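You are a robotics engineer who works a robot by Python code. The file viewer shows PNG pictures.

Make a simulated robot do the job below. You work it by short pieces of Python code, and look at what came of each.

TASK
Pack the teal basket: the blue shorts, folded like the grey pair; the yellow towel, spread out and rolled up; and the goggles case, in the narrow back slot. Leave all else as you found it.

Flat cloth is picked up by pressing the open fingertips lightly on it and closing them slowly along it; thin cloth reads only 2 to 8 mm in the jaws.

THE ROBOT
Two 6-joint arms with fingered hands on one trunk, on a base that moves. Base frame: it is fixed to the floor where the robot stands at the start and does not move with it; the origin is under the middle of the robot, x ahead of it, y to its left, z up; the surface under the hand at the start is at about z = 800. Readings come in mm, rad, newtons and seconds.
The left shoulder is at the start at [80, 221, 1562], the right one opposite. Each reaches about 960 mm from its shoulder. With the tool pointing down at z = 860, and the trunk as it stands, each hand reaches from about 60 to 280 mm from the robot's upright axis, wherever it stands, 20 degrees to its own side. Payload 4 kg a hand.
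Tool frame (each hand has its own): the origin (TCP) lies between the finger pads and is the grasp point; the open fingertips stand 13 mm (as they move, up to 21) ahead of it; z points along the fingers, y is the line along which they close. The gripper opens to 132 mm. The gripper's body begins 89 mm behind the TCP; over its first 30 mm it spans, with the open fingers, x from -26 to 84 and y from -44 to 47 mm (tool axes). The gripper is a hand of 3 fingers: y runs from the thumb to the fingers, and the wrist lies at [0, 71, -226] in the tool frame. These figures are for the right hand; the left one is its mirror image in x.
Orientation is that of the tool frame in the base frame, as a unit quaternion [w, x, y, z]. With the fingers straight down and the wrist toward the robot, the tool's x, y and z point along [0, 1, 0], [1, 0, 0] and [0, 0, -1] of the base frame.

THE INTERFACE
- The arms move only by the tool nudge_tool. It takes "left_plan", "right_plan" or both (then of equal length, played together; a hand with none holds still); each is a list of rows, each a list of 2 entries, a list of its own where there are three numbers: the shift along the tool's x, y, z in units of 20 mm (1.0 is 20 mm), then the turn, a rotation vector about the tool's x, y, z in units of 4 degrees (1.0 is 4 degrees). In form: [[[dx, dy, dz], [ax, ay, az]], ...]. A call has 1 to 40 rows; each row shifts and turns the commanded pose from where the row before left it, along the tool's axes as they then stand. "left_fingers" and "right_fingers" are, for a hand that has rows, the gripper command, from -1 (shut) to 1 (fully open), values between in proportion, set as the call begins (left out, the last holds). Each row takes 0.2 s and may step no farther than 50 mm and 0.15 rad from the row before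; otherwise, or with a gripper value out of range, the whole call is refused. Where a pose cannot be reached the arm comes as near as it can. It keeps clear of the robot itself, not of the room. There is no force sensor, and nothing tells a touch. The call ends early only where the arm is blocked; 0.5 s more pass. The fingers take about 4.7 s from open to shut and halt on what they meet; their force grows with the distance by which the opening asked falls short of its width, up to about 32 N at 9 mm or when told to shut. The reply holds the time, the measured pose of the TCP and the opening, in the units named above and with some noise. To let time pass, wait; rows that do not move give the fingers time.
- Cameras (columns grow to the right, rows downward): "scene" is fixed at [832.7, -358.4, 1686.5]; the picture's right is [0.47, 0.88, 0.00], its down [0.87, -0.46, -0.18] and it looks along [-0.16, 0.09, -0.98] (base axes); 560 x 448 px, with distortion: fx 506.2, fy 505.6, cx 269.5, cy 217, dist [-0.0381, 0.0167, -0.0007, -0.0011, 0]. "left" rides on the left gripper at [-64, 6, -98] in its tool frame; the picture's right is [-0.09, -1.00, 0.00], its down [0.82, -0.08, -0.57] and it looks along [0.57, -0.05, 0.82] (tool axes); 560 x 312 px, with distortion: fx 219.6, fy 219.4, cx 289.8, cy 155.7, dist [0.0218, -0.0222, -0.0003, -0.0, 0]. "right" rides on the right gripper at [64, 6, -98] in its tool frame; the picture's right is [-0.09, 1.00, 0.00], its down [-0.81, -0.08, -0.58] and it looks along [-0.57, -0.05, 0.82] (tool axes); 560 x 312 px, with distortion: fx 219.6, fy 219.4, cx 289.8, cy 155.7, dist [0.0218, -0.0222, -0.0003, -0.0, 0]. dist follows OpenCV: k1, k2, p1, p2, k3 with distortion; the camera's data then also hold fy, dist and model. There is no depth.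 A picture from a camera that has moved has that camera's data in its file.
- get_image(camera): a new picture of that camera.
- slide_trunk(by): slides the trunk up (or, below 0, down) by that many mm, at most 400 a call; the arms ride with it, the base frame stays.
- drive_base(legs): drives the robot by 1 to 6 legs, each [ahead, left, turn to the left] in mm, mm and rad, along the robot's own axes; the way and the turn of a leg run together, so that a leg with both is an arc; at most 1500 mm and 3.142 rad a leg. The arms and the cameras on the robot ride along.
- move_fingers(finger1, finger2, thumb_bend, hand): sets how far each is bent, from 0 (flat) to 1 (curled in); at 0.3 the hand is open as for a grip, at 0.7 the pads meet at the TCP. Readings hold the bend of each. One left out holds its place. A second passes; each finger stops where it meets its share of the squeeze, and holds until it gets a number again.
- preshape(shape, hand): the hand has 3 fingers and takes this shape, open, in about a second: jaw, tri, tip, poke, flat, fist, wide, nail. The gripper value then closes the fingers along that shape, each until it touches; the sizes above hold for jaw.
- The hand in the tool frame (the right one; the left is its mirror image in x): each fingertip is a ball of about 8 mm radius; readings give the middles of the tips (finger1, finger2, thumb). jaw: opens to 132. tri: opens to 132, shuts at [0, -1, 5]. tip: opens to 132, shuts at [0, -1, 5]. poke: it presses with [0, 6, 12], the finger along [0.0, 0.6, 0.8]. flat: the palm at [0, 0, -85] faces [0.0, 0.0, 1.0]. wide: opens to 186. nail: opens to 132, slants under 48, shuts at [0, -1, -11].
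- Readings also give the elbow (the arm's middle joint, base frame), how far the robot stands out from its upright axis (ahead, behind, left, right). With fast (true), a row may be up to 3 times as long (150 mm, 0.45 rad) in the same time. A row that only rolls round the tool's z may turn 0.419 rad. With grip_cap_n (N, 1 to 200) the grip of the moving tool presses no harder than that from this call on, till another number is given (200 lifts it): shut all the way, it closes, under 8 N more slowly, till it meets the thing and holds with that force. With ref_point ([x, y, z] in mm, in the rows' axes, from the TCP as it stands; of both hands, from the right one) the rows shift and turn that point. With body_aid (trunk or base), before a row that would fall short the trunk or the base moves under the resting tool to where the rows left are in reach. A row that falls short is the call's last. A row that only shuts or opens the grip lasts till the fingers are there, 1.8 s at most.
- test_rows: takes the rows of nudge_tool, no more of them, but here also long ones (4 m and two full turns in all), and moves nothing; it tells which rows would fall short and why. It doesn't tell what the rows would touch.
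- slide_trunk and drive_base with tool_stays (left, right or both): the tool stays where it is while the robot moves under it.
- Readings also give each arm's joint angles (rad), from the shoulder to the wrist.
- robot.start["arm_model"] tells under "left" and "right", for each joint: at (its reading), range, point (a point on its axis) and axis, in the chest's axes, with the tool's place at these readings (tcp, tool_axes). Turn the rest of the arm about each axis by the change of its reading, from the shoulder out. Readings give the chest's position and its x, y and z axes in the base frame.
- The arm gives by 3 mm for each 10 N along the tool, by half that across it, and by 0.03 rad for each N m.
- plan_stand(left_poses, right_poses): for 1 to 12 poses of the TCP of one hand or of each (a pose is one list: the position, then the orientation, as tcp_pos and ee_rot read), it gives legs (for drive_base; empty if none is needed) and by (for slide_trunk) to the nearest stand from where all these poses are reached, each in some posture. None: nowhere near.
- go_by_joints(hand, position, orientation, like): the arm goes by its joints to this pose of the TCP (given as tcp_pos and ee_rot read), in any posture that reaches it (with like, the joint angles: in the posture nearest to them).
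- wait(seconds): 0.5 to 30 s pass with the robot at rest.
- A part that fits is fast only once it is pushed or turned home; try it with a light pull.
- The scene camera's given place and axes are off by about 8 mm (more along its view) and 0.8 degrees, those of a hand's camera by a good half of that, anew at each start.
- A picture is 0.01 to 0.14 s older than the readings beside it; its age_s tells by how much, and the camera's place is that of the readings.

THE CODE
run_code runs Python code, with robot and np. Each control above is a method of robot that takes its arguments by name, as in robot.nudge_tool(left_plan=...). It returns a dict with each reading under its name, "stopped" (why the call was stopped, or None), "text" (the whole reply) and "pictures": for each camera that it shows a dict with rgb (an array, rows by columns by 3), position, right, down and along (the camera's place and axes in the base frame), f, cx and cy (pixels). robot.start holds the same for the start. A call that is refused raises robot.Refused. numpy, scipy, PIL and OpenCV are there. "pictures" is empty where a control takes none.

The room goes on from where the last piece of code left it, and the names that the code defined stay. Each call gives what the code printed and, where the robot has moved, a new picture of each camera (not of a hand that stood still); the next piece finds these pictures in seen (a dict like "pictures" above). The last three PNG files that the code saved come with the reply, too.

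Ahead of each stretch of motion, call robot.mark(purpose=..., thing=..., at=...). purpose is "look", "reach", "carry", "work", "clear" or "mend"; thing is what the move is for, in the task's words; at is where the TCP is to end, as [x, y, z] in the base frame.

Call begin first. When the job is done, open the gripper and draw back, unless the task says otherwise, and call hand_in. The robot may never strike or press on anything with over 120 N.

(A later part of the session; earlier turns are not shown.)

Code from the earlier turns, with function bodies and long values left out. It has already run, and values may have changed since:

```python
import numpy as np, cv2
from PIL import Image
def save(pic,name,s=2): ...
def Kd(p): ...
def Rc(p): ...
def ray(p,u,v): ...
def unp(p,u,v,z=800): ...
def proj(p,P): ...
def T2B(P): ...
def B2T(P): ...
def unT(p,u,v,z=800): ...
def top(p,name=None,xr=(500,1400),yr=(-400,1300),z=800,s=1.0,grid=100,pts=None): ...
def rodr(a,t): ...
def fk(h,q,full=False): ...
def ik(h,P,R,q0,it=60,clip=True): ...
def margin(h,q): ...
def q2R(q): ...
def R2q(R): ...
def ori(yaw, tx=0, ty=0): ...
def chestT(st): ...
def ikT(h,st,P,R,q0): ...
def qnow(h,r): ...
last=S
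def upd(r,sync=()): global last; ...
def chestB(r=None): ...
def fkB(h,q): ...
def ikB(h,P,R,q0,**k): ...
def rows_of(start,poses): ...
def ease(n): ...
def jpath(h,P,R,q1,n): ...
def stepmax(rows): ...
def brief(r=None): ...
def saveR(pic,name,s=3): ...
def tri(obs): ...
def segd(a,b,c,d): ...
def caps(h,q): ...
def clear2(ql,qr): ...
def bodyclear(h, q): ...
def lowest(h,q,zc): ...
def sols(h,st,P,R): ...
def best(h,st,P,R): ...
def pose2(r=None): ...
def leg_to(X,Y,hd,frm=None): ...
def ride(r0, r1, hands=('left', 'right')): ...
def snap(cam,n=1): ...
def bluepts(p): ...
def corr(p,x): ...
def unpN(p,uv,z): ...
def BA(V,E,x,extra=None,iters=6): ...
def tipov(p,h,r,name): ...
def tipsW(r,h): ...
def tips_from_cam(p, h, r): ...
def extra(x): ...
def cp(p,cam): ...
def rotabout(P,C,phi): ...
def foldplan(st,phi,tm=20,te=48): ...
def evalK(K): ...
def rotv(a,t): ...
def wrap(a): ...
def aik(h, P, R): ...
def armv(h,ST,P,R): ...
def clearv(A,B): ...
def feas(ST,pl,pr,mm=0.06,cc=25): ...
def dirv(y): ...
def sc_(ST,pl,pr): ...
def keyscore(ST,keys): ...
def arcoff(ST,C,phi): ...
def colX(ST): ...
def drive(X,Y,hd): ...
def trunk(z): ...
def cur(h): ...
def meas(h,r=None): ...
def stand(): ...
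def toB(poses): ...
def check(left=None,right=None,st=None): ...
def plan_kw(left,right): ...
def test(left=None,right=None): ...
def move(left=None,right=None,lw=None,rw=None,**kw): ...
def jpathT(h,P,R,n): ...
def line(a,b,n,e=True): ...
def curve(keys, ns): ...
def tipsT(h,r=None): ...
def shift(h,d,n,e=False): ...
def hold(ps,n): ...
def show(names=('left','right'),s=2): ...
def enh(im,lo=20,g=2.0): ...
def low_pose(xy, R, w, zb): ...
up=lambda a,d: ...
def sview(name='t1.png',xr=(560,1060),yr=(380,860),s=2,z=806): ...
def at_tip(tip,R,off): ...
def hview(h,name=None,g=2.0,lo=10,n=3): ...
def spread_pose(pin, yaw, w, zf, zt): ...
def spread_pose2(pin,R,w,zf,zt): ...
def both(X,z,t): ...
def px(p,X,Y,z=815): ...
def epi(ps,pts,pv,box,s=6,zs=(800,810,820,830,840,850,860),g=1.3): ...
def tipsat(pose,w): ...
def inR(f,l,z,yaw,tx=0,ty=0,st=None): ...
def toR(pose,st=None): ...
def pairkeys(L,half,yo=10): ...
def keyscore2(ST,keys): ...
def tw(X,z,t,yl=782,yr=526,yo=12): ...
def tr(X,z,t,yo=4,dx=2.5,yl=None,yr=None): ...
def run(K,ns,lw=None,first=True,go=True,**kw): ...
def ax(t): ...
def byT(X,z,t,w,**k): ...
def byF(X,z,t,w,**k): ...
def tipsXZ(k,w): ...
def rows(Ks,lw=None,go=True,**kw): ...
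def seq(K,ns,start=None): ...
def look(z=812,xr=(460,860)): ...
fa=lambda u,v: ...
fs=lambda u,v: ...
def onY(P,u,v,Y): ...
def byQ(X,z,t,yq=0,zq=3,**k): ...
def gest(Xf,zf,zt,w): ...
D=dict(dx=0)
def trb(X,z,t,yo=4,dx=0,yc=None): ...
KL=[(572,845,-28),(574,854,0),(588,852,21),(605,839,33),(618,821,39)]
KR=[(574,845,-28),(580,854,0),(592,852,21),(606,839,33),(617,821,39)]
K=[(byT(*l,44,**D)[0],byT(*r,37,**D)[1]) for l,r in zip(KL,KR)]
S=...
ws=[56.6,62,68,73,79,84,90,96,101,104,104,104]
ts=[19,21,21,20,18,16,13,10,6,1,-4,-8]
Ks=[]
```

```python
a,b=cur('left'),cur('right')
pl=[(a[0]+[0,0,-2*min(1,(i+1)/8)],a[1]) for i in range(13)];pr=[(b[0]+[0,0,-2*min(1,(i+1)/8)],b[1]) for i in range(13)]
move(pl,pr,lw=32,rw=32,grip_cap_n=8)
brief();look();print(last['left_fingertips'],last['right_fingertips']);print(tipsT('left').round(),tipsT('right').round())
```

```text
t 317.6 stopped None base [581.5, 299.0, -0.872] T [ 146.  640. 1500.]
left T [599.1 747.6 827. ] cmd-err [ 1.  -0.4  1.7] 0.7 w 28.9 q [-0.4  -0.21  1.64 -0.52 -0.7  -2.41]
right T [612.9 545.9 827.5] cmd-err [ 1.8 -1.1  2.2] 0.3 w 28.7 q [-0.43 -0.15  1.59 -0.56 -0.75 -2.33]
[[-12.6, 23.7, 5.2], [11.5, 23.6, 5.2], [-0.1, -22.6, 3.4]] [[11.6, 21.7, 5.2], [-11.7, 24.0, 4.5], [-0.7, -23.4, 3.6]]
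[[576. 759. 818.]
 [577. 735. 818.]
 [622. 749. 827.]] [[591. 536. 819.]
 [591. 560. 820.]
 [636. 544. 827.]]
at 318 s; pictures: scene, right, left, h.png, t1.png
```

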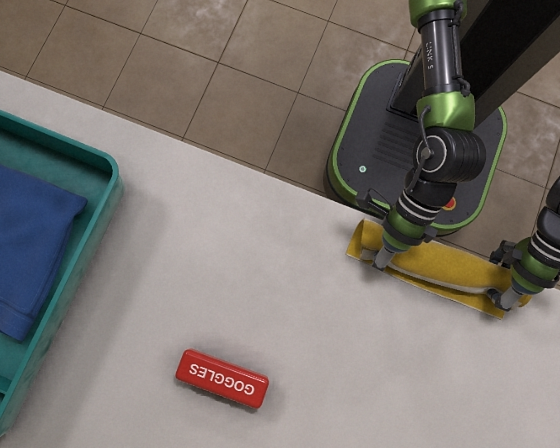

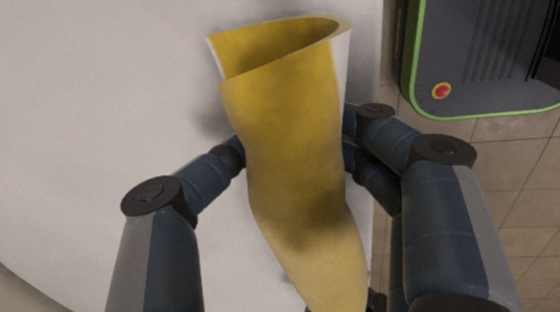

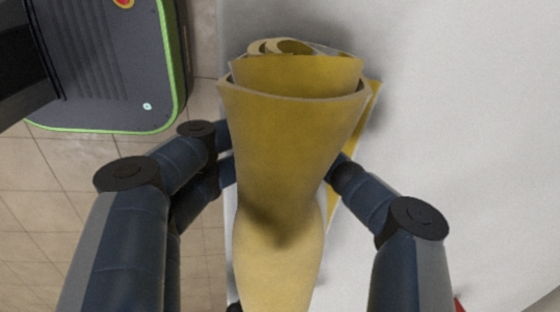

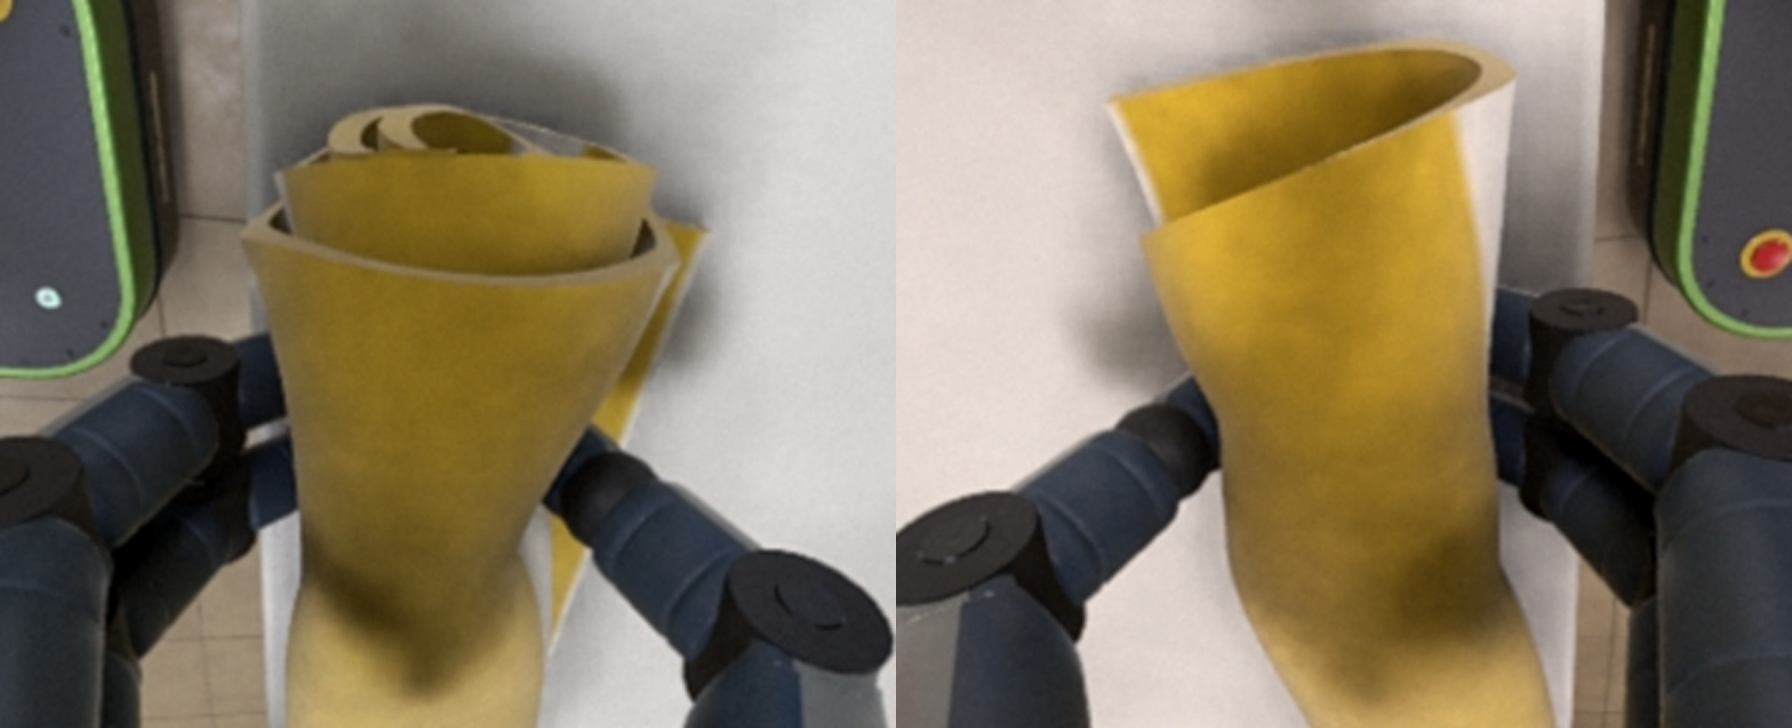

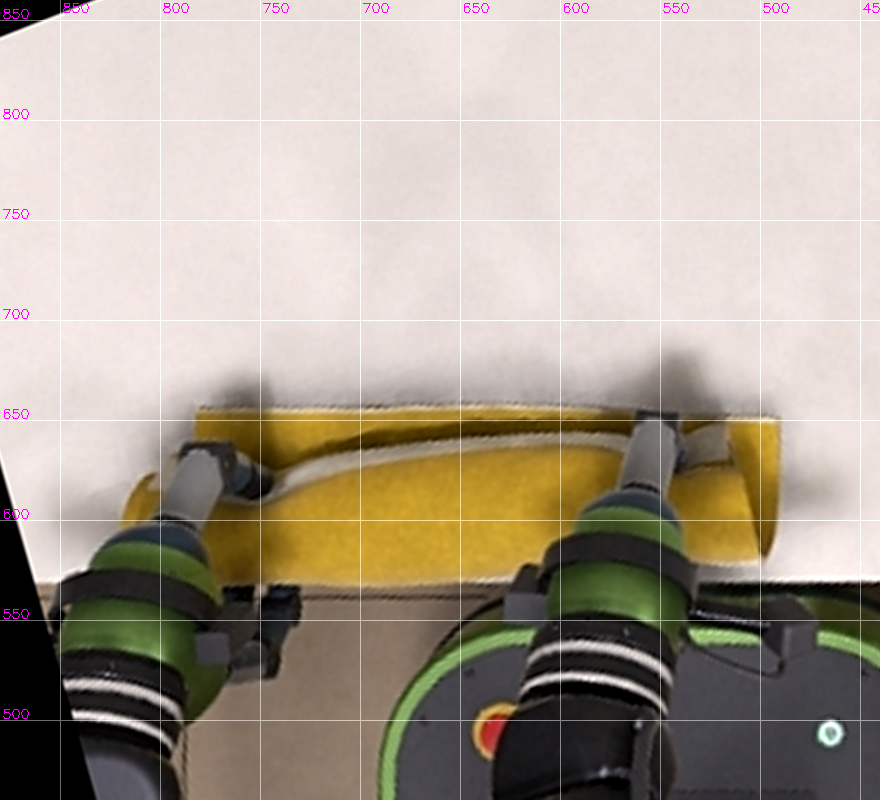

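```python
YB=-113
robot.mark(purpose='carry',thing='yellow towel',at=list(T2B(np.array([1030,YB,832.]))))
STB=np.array([[255,-108,0,1390]],float)
for X,z,t in ((1112,985,-24),(1102,940,-24),(1077,910,-23),(1047,900,-22),(1030,890,-22),(1030,832,-22),(1010,850,-24),(1000,930,-26)):
    l,r=trb(X,z,t); ok,m,c,A,B=feas(STB,l,r); print(X,z,t,m.round(2),c.round(),A['bc'].round(),A['low'].round(),A['q'].round(2),B['q'].round(2))
st=stand(); print(st)
yc=st[1]+(YB+108)
Xe=st[0]+1112-255
K=[(tr(603,880,-9,dx=0)[0],tr(611,880,-9,dx=0)[1]),trb(660,985,-14,yc=644),trb(830,1075,-20,yc=639),trb(Xe,1095,-24,yc=yc)]
r=run(K,[3,4,5,7],go=False)
```

```text
1112 985 -24 [0.28] [20.] [277.] [1087.] [[-0.21  0.77  0.94 -0.36 -0.65 -2.73]] [[-0.19  0.77  0.95 -0.39 -0.66 -2.67]]
1102 940 -24 [0.35] [22.] [268.] [1055.] [[-0.21  0.74  0.88 -0.42 -0.55 -2.65]] [[-0.2   0.73  0.89 -0.45 -0.57 -2.59]]
1077 910 -23 [0.36] [22.] [247.] [1028.] [[-0.22  0.66  0.95 -0.43 -0.56 -2.64]] [[-0.2   0.65  0.95 -0.46 -0.57 -2.58]]
1047 900 -22 [0.33] [21.] [222.] [1021.] [[-0.23  0.56  1.09 -0.4  -0.62 -2.67]] [[-0.21  0.56  1.09 -0.43 -0.63 -2.61]]
1030 890 -22 [0.34] [21.] [206.] [1011.] [[-0.23  0.51  1.15 -0.4  -0.63 -2.66]] [[-0.22  0.5   1.15 -0.43 -0.64 -2.61]]
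1030 832 -22 [0.43] [26.] [213.] [953.] [[-0.23  0.53  0.94 -0.54 -0.46 -2.5 ]] [[-0.22  0.52  0.95 -0.58 -0.48 -2.44]]
1010 850 -24 [0.46] [25.] [184.] [965.] [[-0.24  0.43  1.13 -0.51 -0.52 -2.55]] [[-0.23  0.43  1.14 -0.54 -0.54 -2.49]]
1000 930 -26 [0.31] [20.] [170.] [996.] [[-0.25  0.39  1.42 -0.4  -0.71 -2.69]] [[-0.24  0.38  1.43 -0.42 -0.72 -2.64]]
[1.43620580e+02 6.37899976e+02 1.38080265e-01 1.49960000e+03]
19 rows arms clear 18@12 | left margin 0.20@12 body 57 low 992 dq 0.12 step [43.7, 0.022] | right margin 0.26@13 body 53 low 992 dq 0.12 step [44.1, 0.022]
at 318 s; pictures: scene
```

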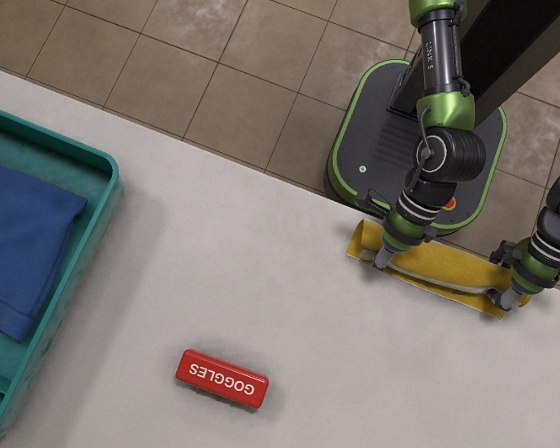

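```python
K1=[(tr(603,865,-9,dx=0)[0],tr(612,865,-9,dx=0)[1]),trb(628,940,-12,yc=646)]
run(K1,[3,4]);brief();look()
```

```text
7 rows arms clear 23@6 | left margin 0.40@6 body 61 low 987 dq 0.05 step [22.8, 0.013] | right margin 0.51@6 body 55 low 988 dq 0.05 step [21.9, 0.013]
t 319.7 stopped None base [581.5, 299.0, -0.872] T [ 146.  640. 1500.]
left T [627.9 746.7 941.1] cmd-err [-0.1  0.2  1.1] 0.4 w 28.3 q [-0.39 -0.2   1.94 -0.43 -0.92 -2.59]
right T [629.8 544.3 941.3] cmd-err [ 1.8 -1.2  1.3] 0.3 w 28.7 q [-0.43 -0.17  1.92 -0.48 -0.96 -2.5 ]
at 322 s; pictures: scene, right, left, h.png, t1.png
```

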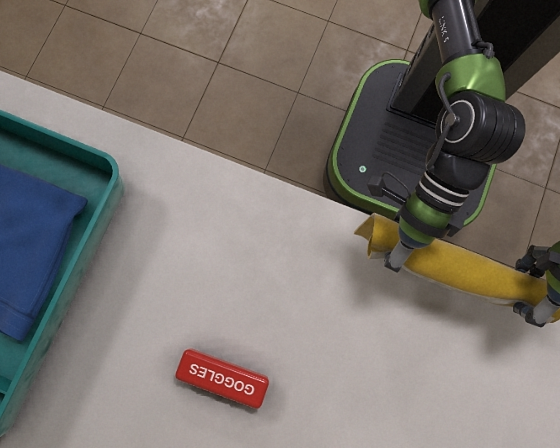

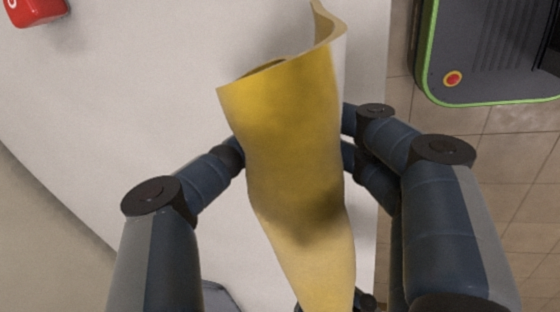

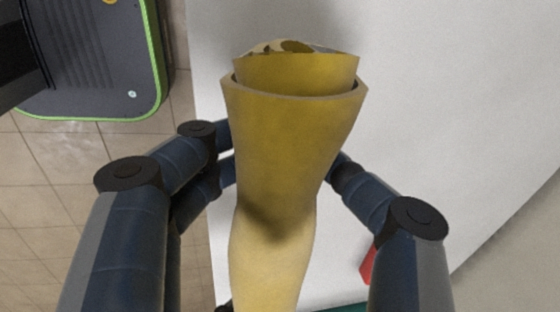

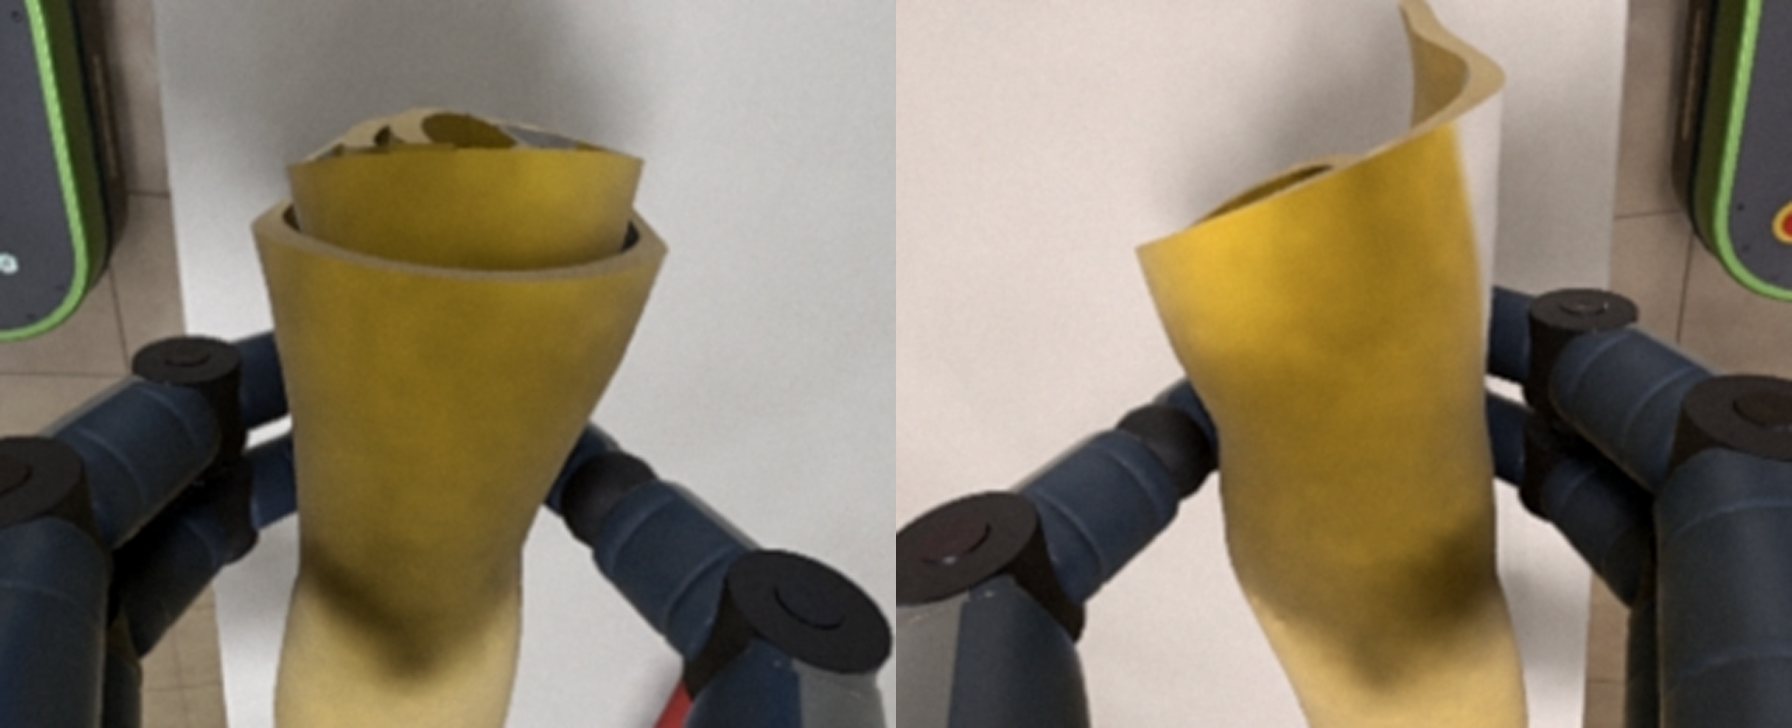

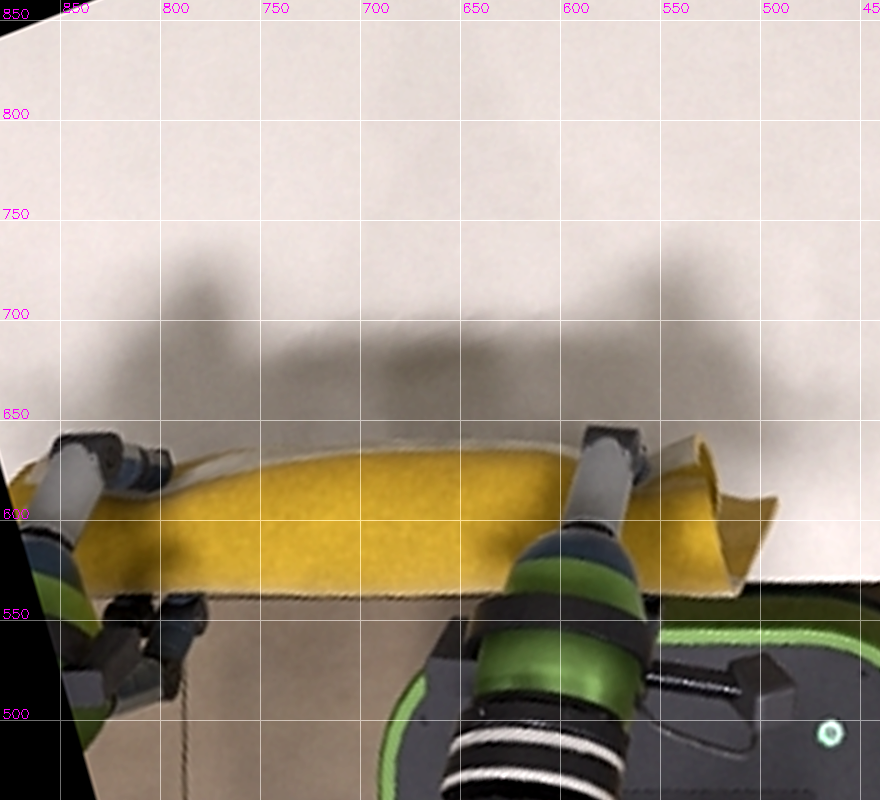

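```python
K=[trb(700,1020,-16,yc=643),trb(850,1080,-21,yc=638),trb(Xe,1095,-24,yc=yc)]
r=run(K,[4,4,6]);brief()
if not r['stopped']:
    r=drive(255,-108,0);brief()
    print(stand())
hview('left','hl.png',1.05,2);hview('right','hr.png',1.2,2)
```

```text
14 rows arms clear 18@8 | left margin 0.20@7 body 57 low 1060 dq 0.12 step [44.7, 0.022] | right margin 0.26@8 body 53 low 1061 dq 0.12 step [44.7, 0.022]
t 326.0 stopped None base [581.5, 299.0, -0.872] T [ 151.  640. 1500.]
left T [ 998.6  733.9 1100.2] cmd-err [-2.   0.5  5.2] 0.7 w 28.3 q [-0.21  0.74  1.03 -0.35 -0.68 -2.74]
right T [1002.   532.6 1097.8] cmd-err [1.4 0.2 2.8] 0.3 w 28.7 q [-0.19  0.75  1.   -0.36 -0.68 -2.69]
t 330.8 stopped None base [87.3, -257.7, -0.886] T [ 258. -100. 1500.]
left T [1106.8  -12.1 1099.8] cmd-err [-1.6 -0.   4.8] 0.7 w 28.3 q [-0.21  0.74  1.02 -0.35 -0.68 -2.74]
right T [1108.7 -213.1 1097.7] cmd-err [ 1.6 -0.   2.9] 0.5 w 28.7 q [-0.19  0.75  1.   -0.36 -0.68 -2.69]
[ 2.53697012e+02 -9.83280523e+01 -6.64060649e-01  1.49960000e+03]
at 331 s; pictures: scene, right, left, hl.png, hr.png
```

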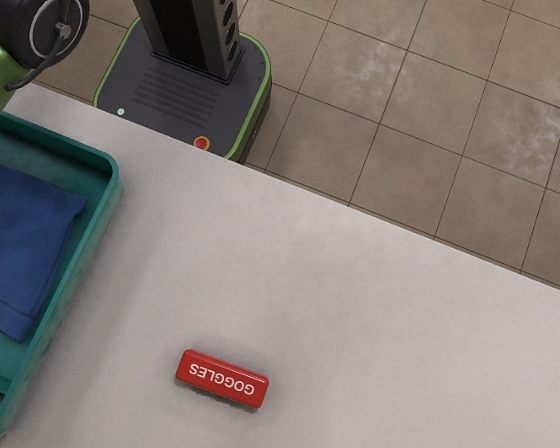

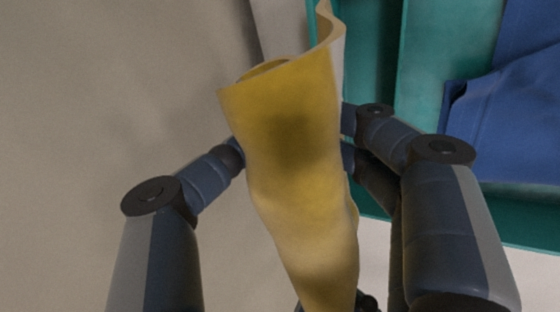

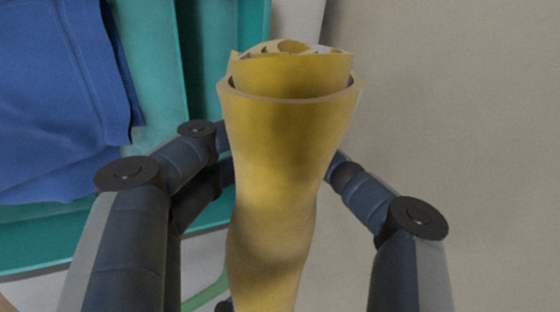

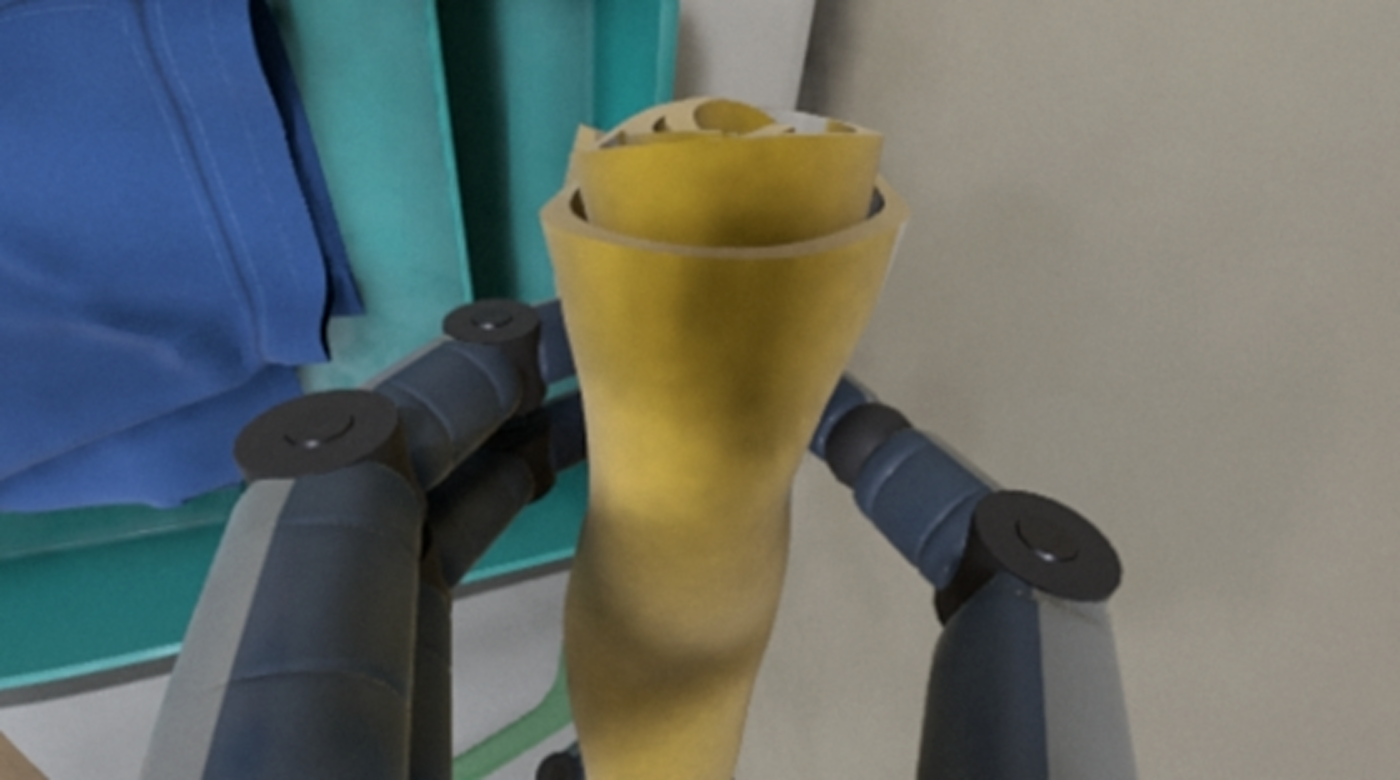

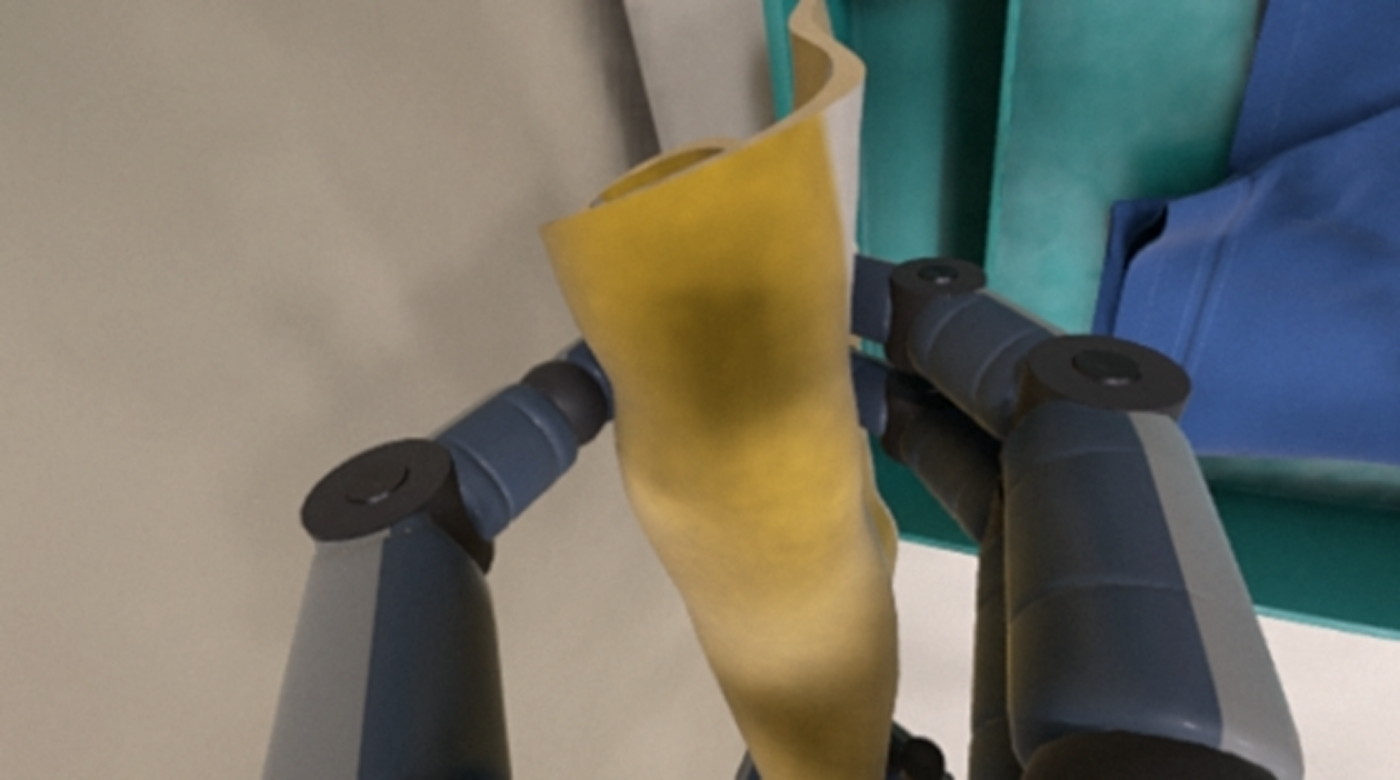

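```python
a=snap('left',3);b=snap('right',3);A=cp(a,'left');B=cp(b,'right')
def two(z,name,xr=(700,1220),yr=(-360,140),s=1.7):
    Image.fromarray(np.hstack([enh(top(P,None,xr=xr,yr=yr,s=s,z=z,grid=50),10,g) for P,g in((A,1.1),(B,1.2))])).save(name)
two(806,'f.png');two(870,'d.png')
PIC1=(A,B)
```

```text
at 331 s; pictures: f.png, d.png
```

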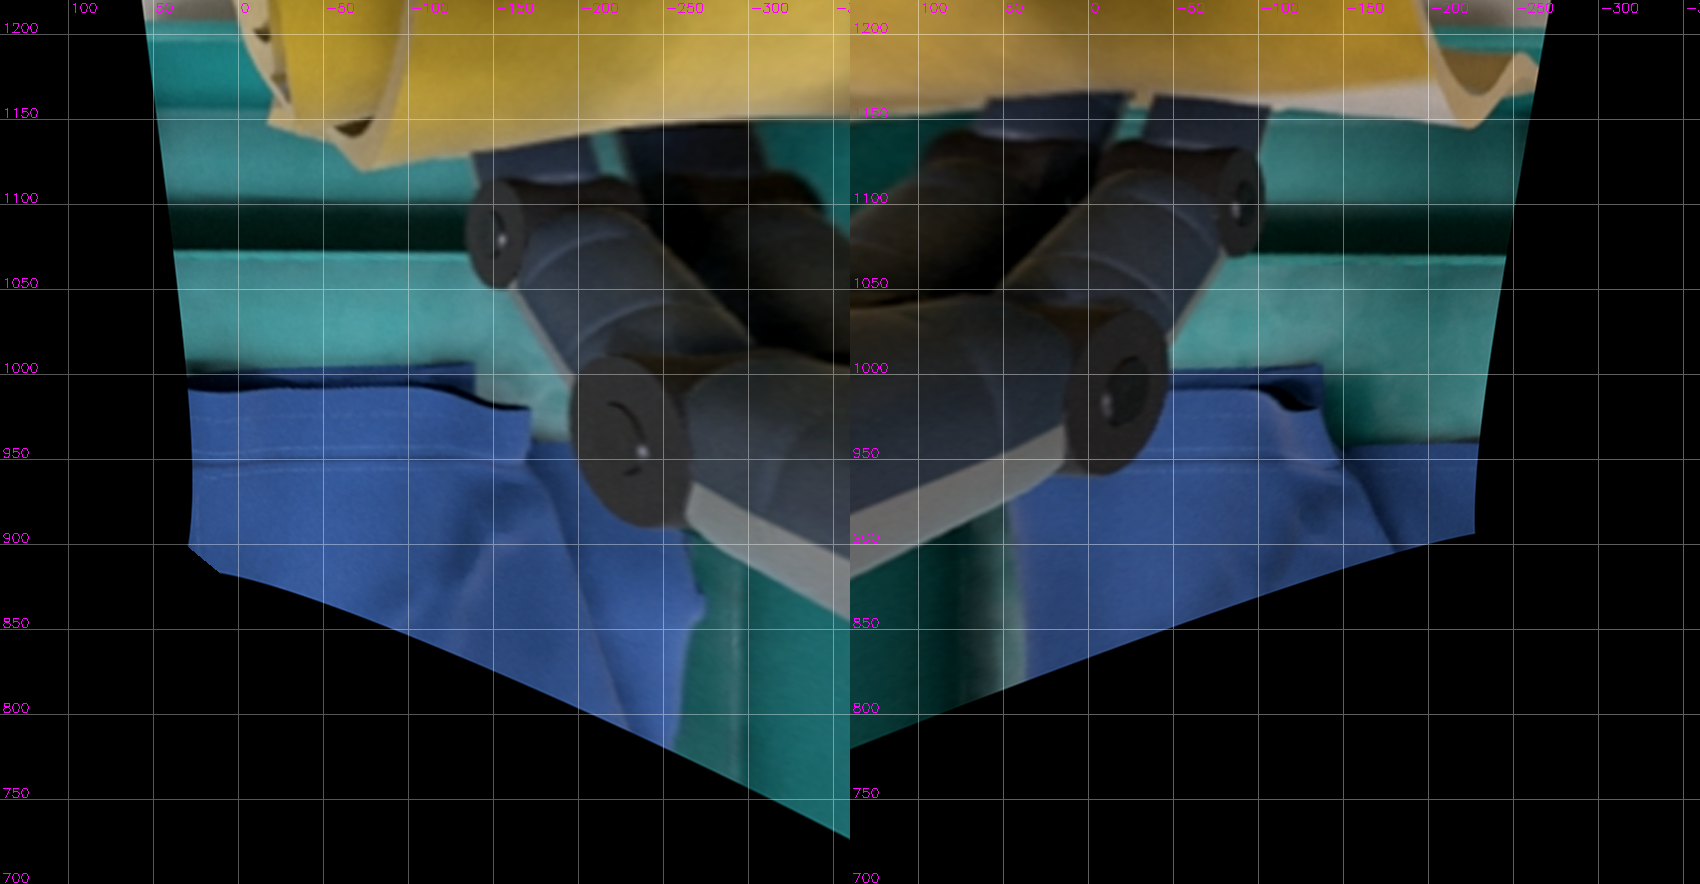

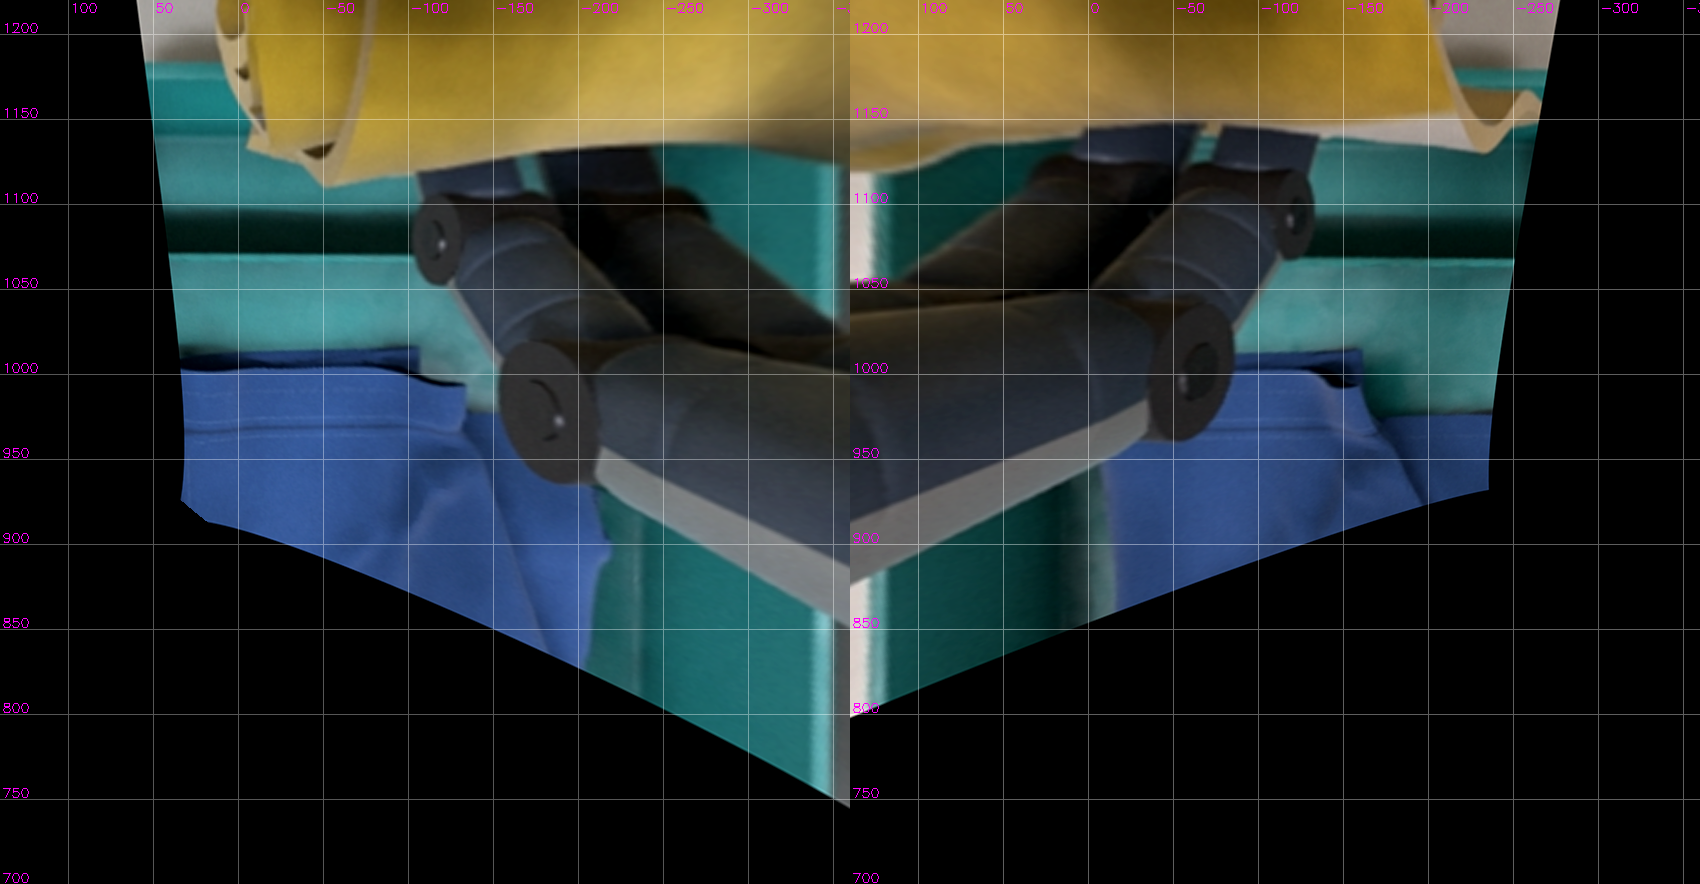

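```python
r=trunk(1390);brief()
K=[trb(1101,947,-24,dx=1),trb(1078,917,-23,dx=1),trb(1051,910,-22,dx=1),trb(1032,901,-22,dx=1)]
run(K,[3,2,2,2]);brief()
hview('left','hl.png',1.05,2);hview('right','hr.png',1.2,2)
```

```text
t 332.9 stopped None base [87.3, -257.7, -0.886] T [ 257.  -99. 1390.]
left T [1105.9  -10.7  990.9] cmd-err [-1.6  0.4  5.1] 0.6 w 28.3 q [-0.21  0.74  1.02 -0.35 -0.68 -2.74]
right T [1108.5 -212.2  989.3] cmd-err [ 2.3 -0.1  3.5] 0.6 w 28.7 q [-0.19  0.75  1.   -0.36 -0.68 -2.69]
9 rows arms clear 20@0 | left margin 0.30@0 body 208 low 1021 dq 0.08 step [19.4, 0.009] | right margin 0.34@0 body 207 low 1020 dq 0.07 step [19.5, 0.009]
t 336.5 stopped None base [87.3, -257.7, -0.886] T [ 256.  -99. 1390.]
left T [1032.6  -11.9  905. ] cmd-err [-0.4  0.6  4. ] 0.6 w 28.3 q [-0.24  0.51  1.19 -0.41 -0.66 -2.66]
right T [1033.7 -213.9  903.4] cmd-err [ 2.7 -0.4  2.4] 0.5 w 28.5 q [-0.21  0.51  1.19 -0.38 -0.66 -2.66]
at 337 s; pictures: scene, right, left, hl.png, hr.png
```

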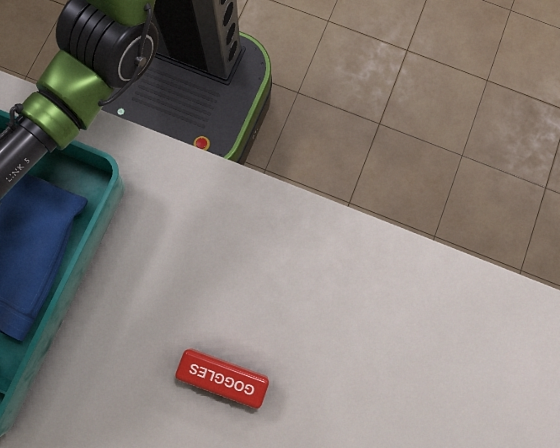

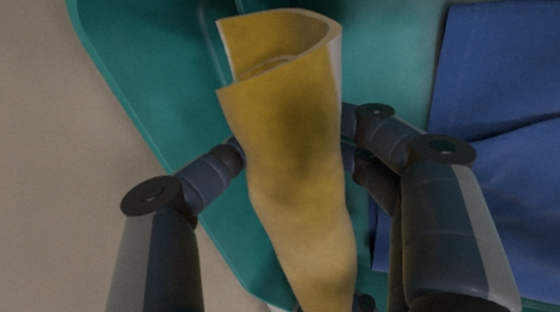

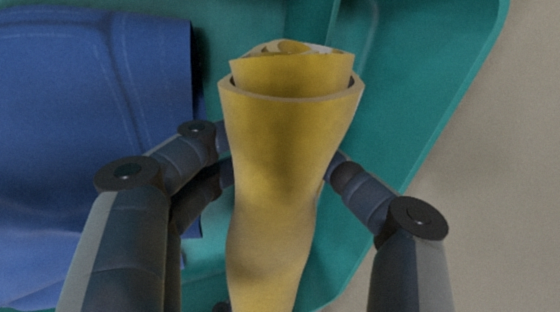

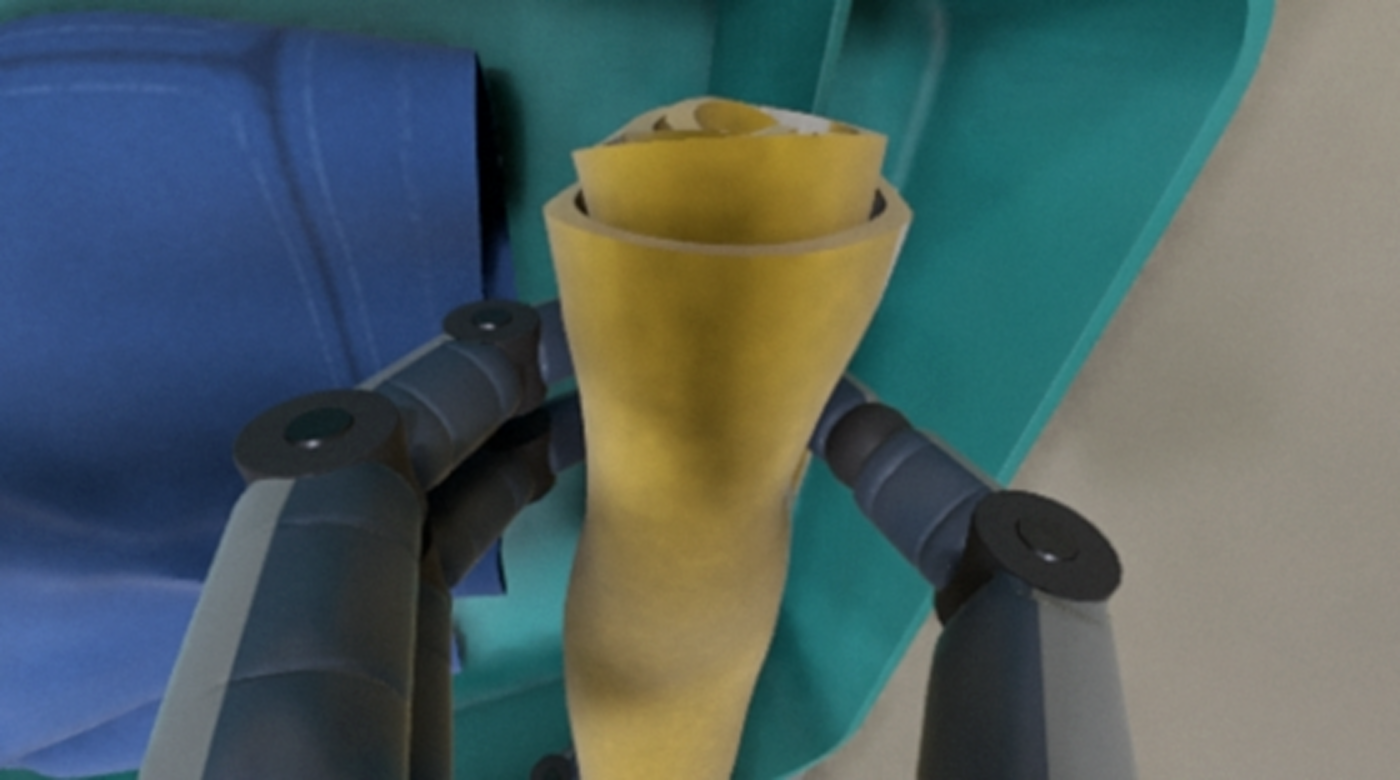

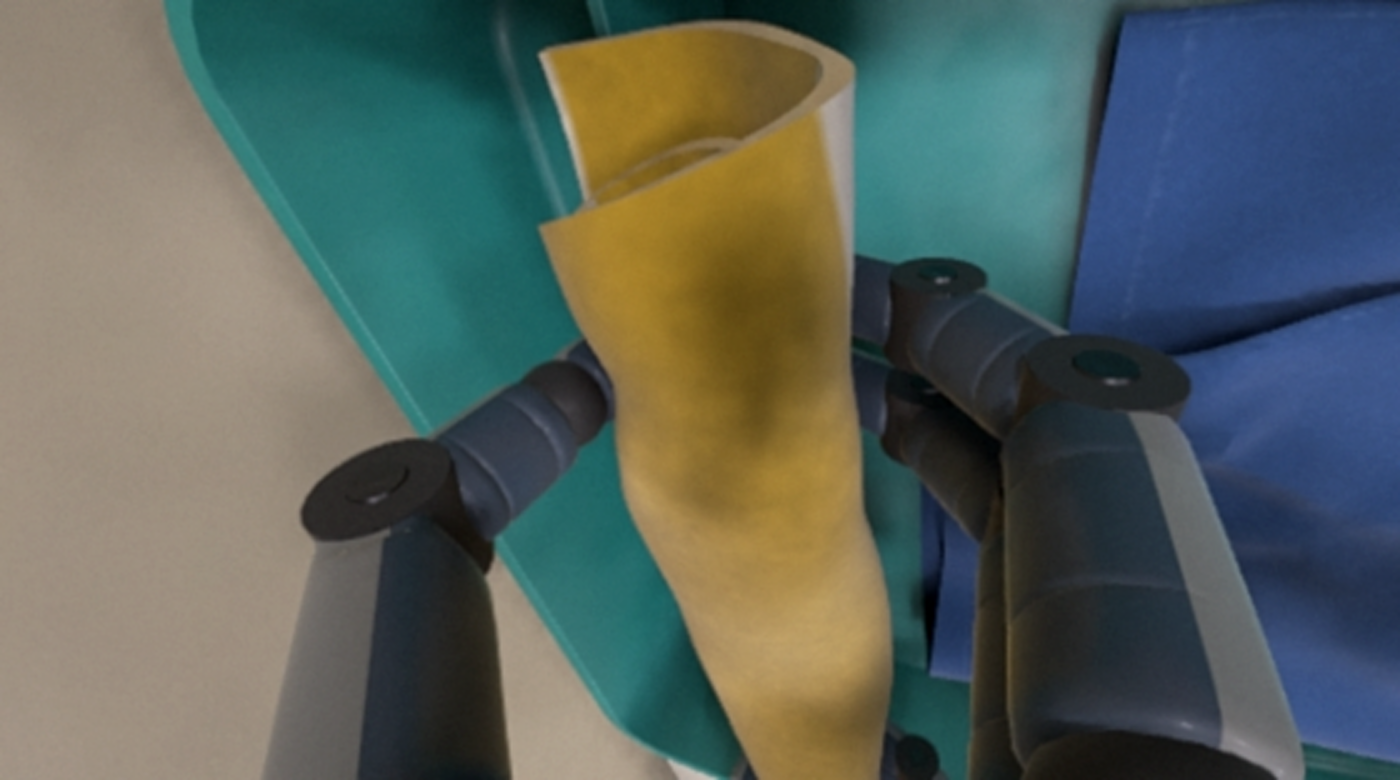

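```python
K=[(trb(1029,875,-22)[0],trb(1025,874,-22)[1]),(trb(1029,838,-22)[0],trb(1025,833,-22)[1])]
run(K,[2,4]);brief();print(tipsT('left').round(),tipsT('right').round())
hview('left','hl.png',1.05,2);hview('right','hr.png',1.2,2)
```

```text
6 rows arms clear 21@0 | left margin 0.37@0 body 205 low 958 dq 0.06 step [14.1, 0.0] | right margin 0.38@0 body 202 low 953 dq 0.04 step [14.7, 0.0]
t 338.9 stopped None base [87.3, -257.7, -0.886] T [ 256.  -99. 1390.]
left T [1029.6  -12.7  841.5] cmd-err [ 0.6 -0.2  3.5] 0.6 w 28.1 q [-0.24  0.52  0.99 -0.55 -0.49 -2.5 ]
right T [1027.5 -213.3  835.5] cmd-err [2.5 0.2 2.5] 0.6 w 28.5 q [-0.21  0.51  0.99 -0.52 -0.48 -2.49]
[[1009.   -2.  827.]
 [1010.  -25.  828.]
 [1052.  -12.  847.]] [[1009. -223.  822.]
 [1008. -199.  823.]
 [1049. -215.  840.]]
at 339 s; pictures: scene, right, left, hl.png, hr.png
```

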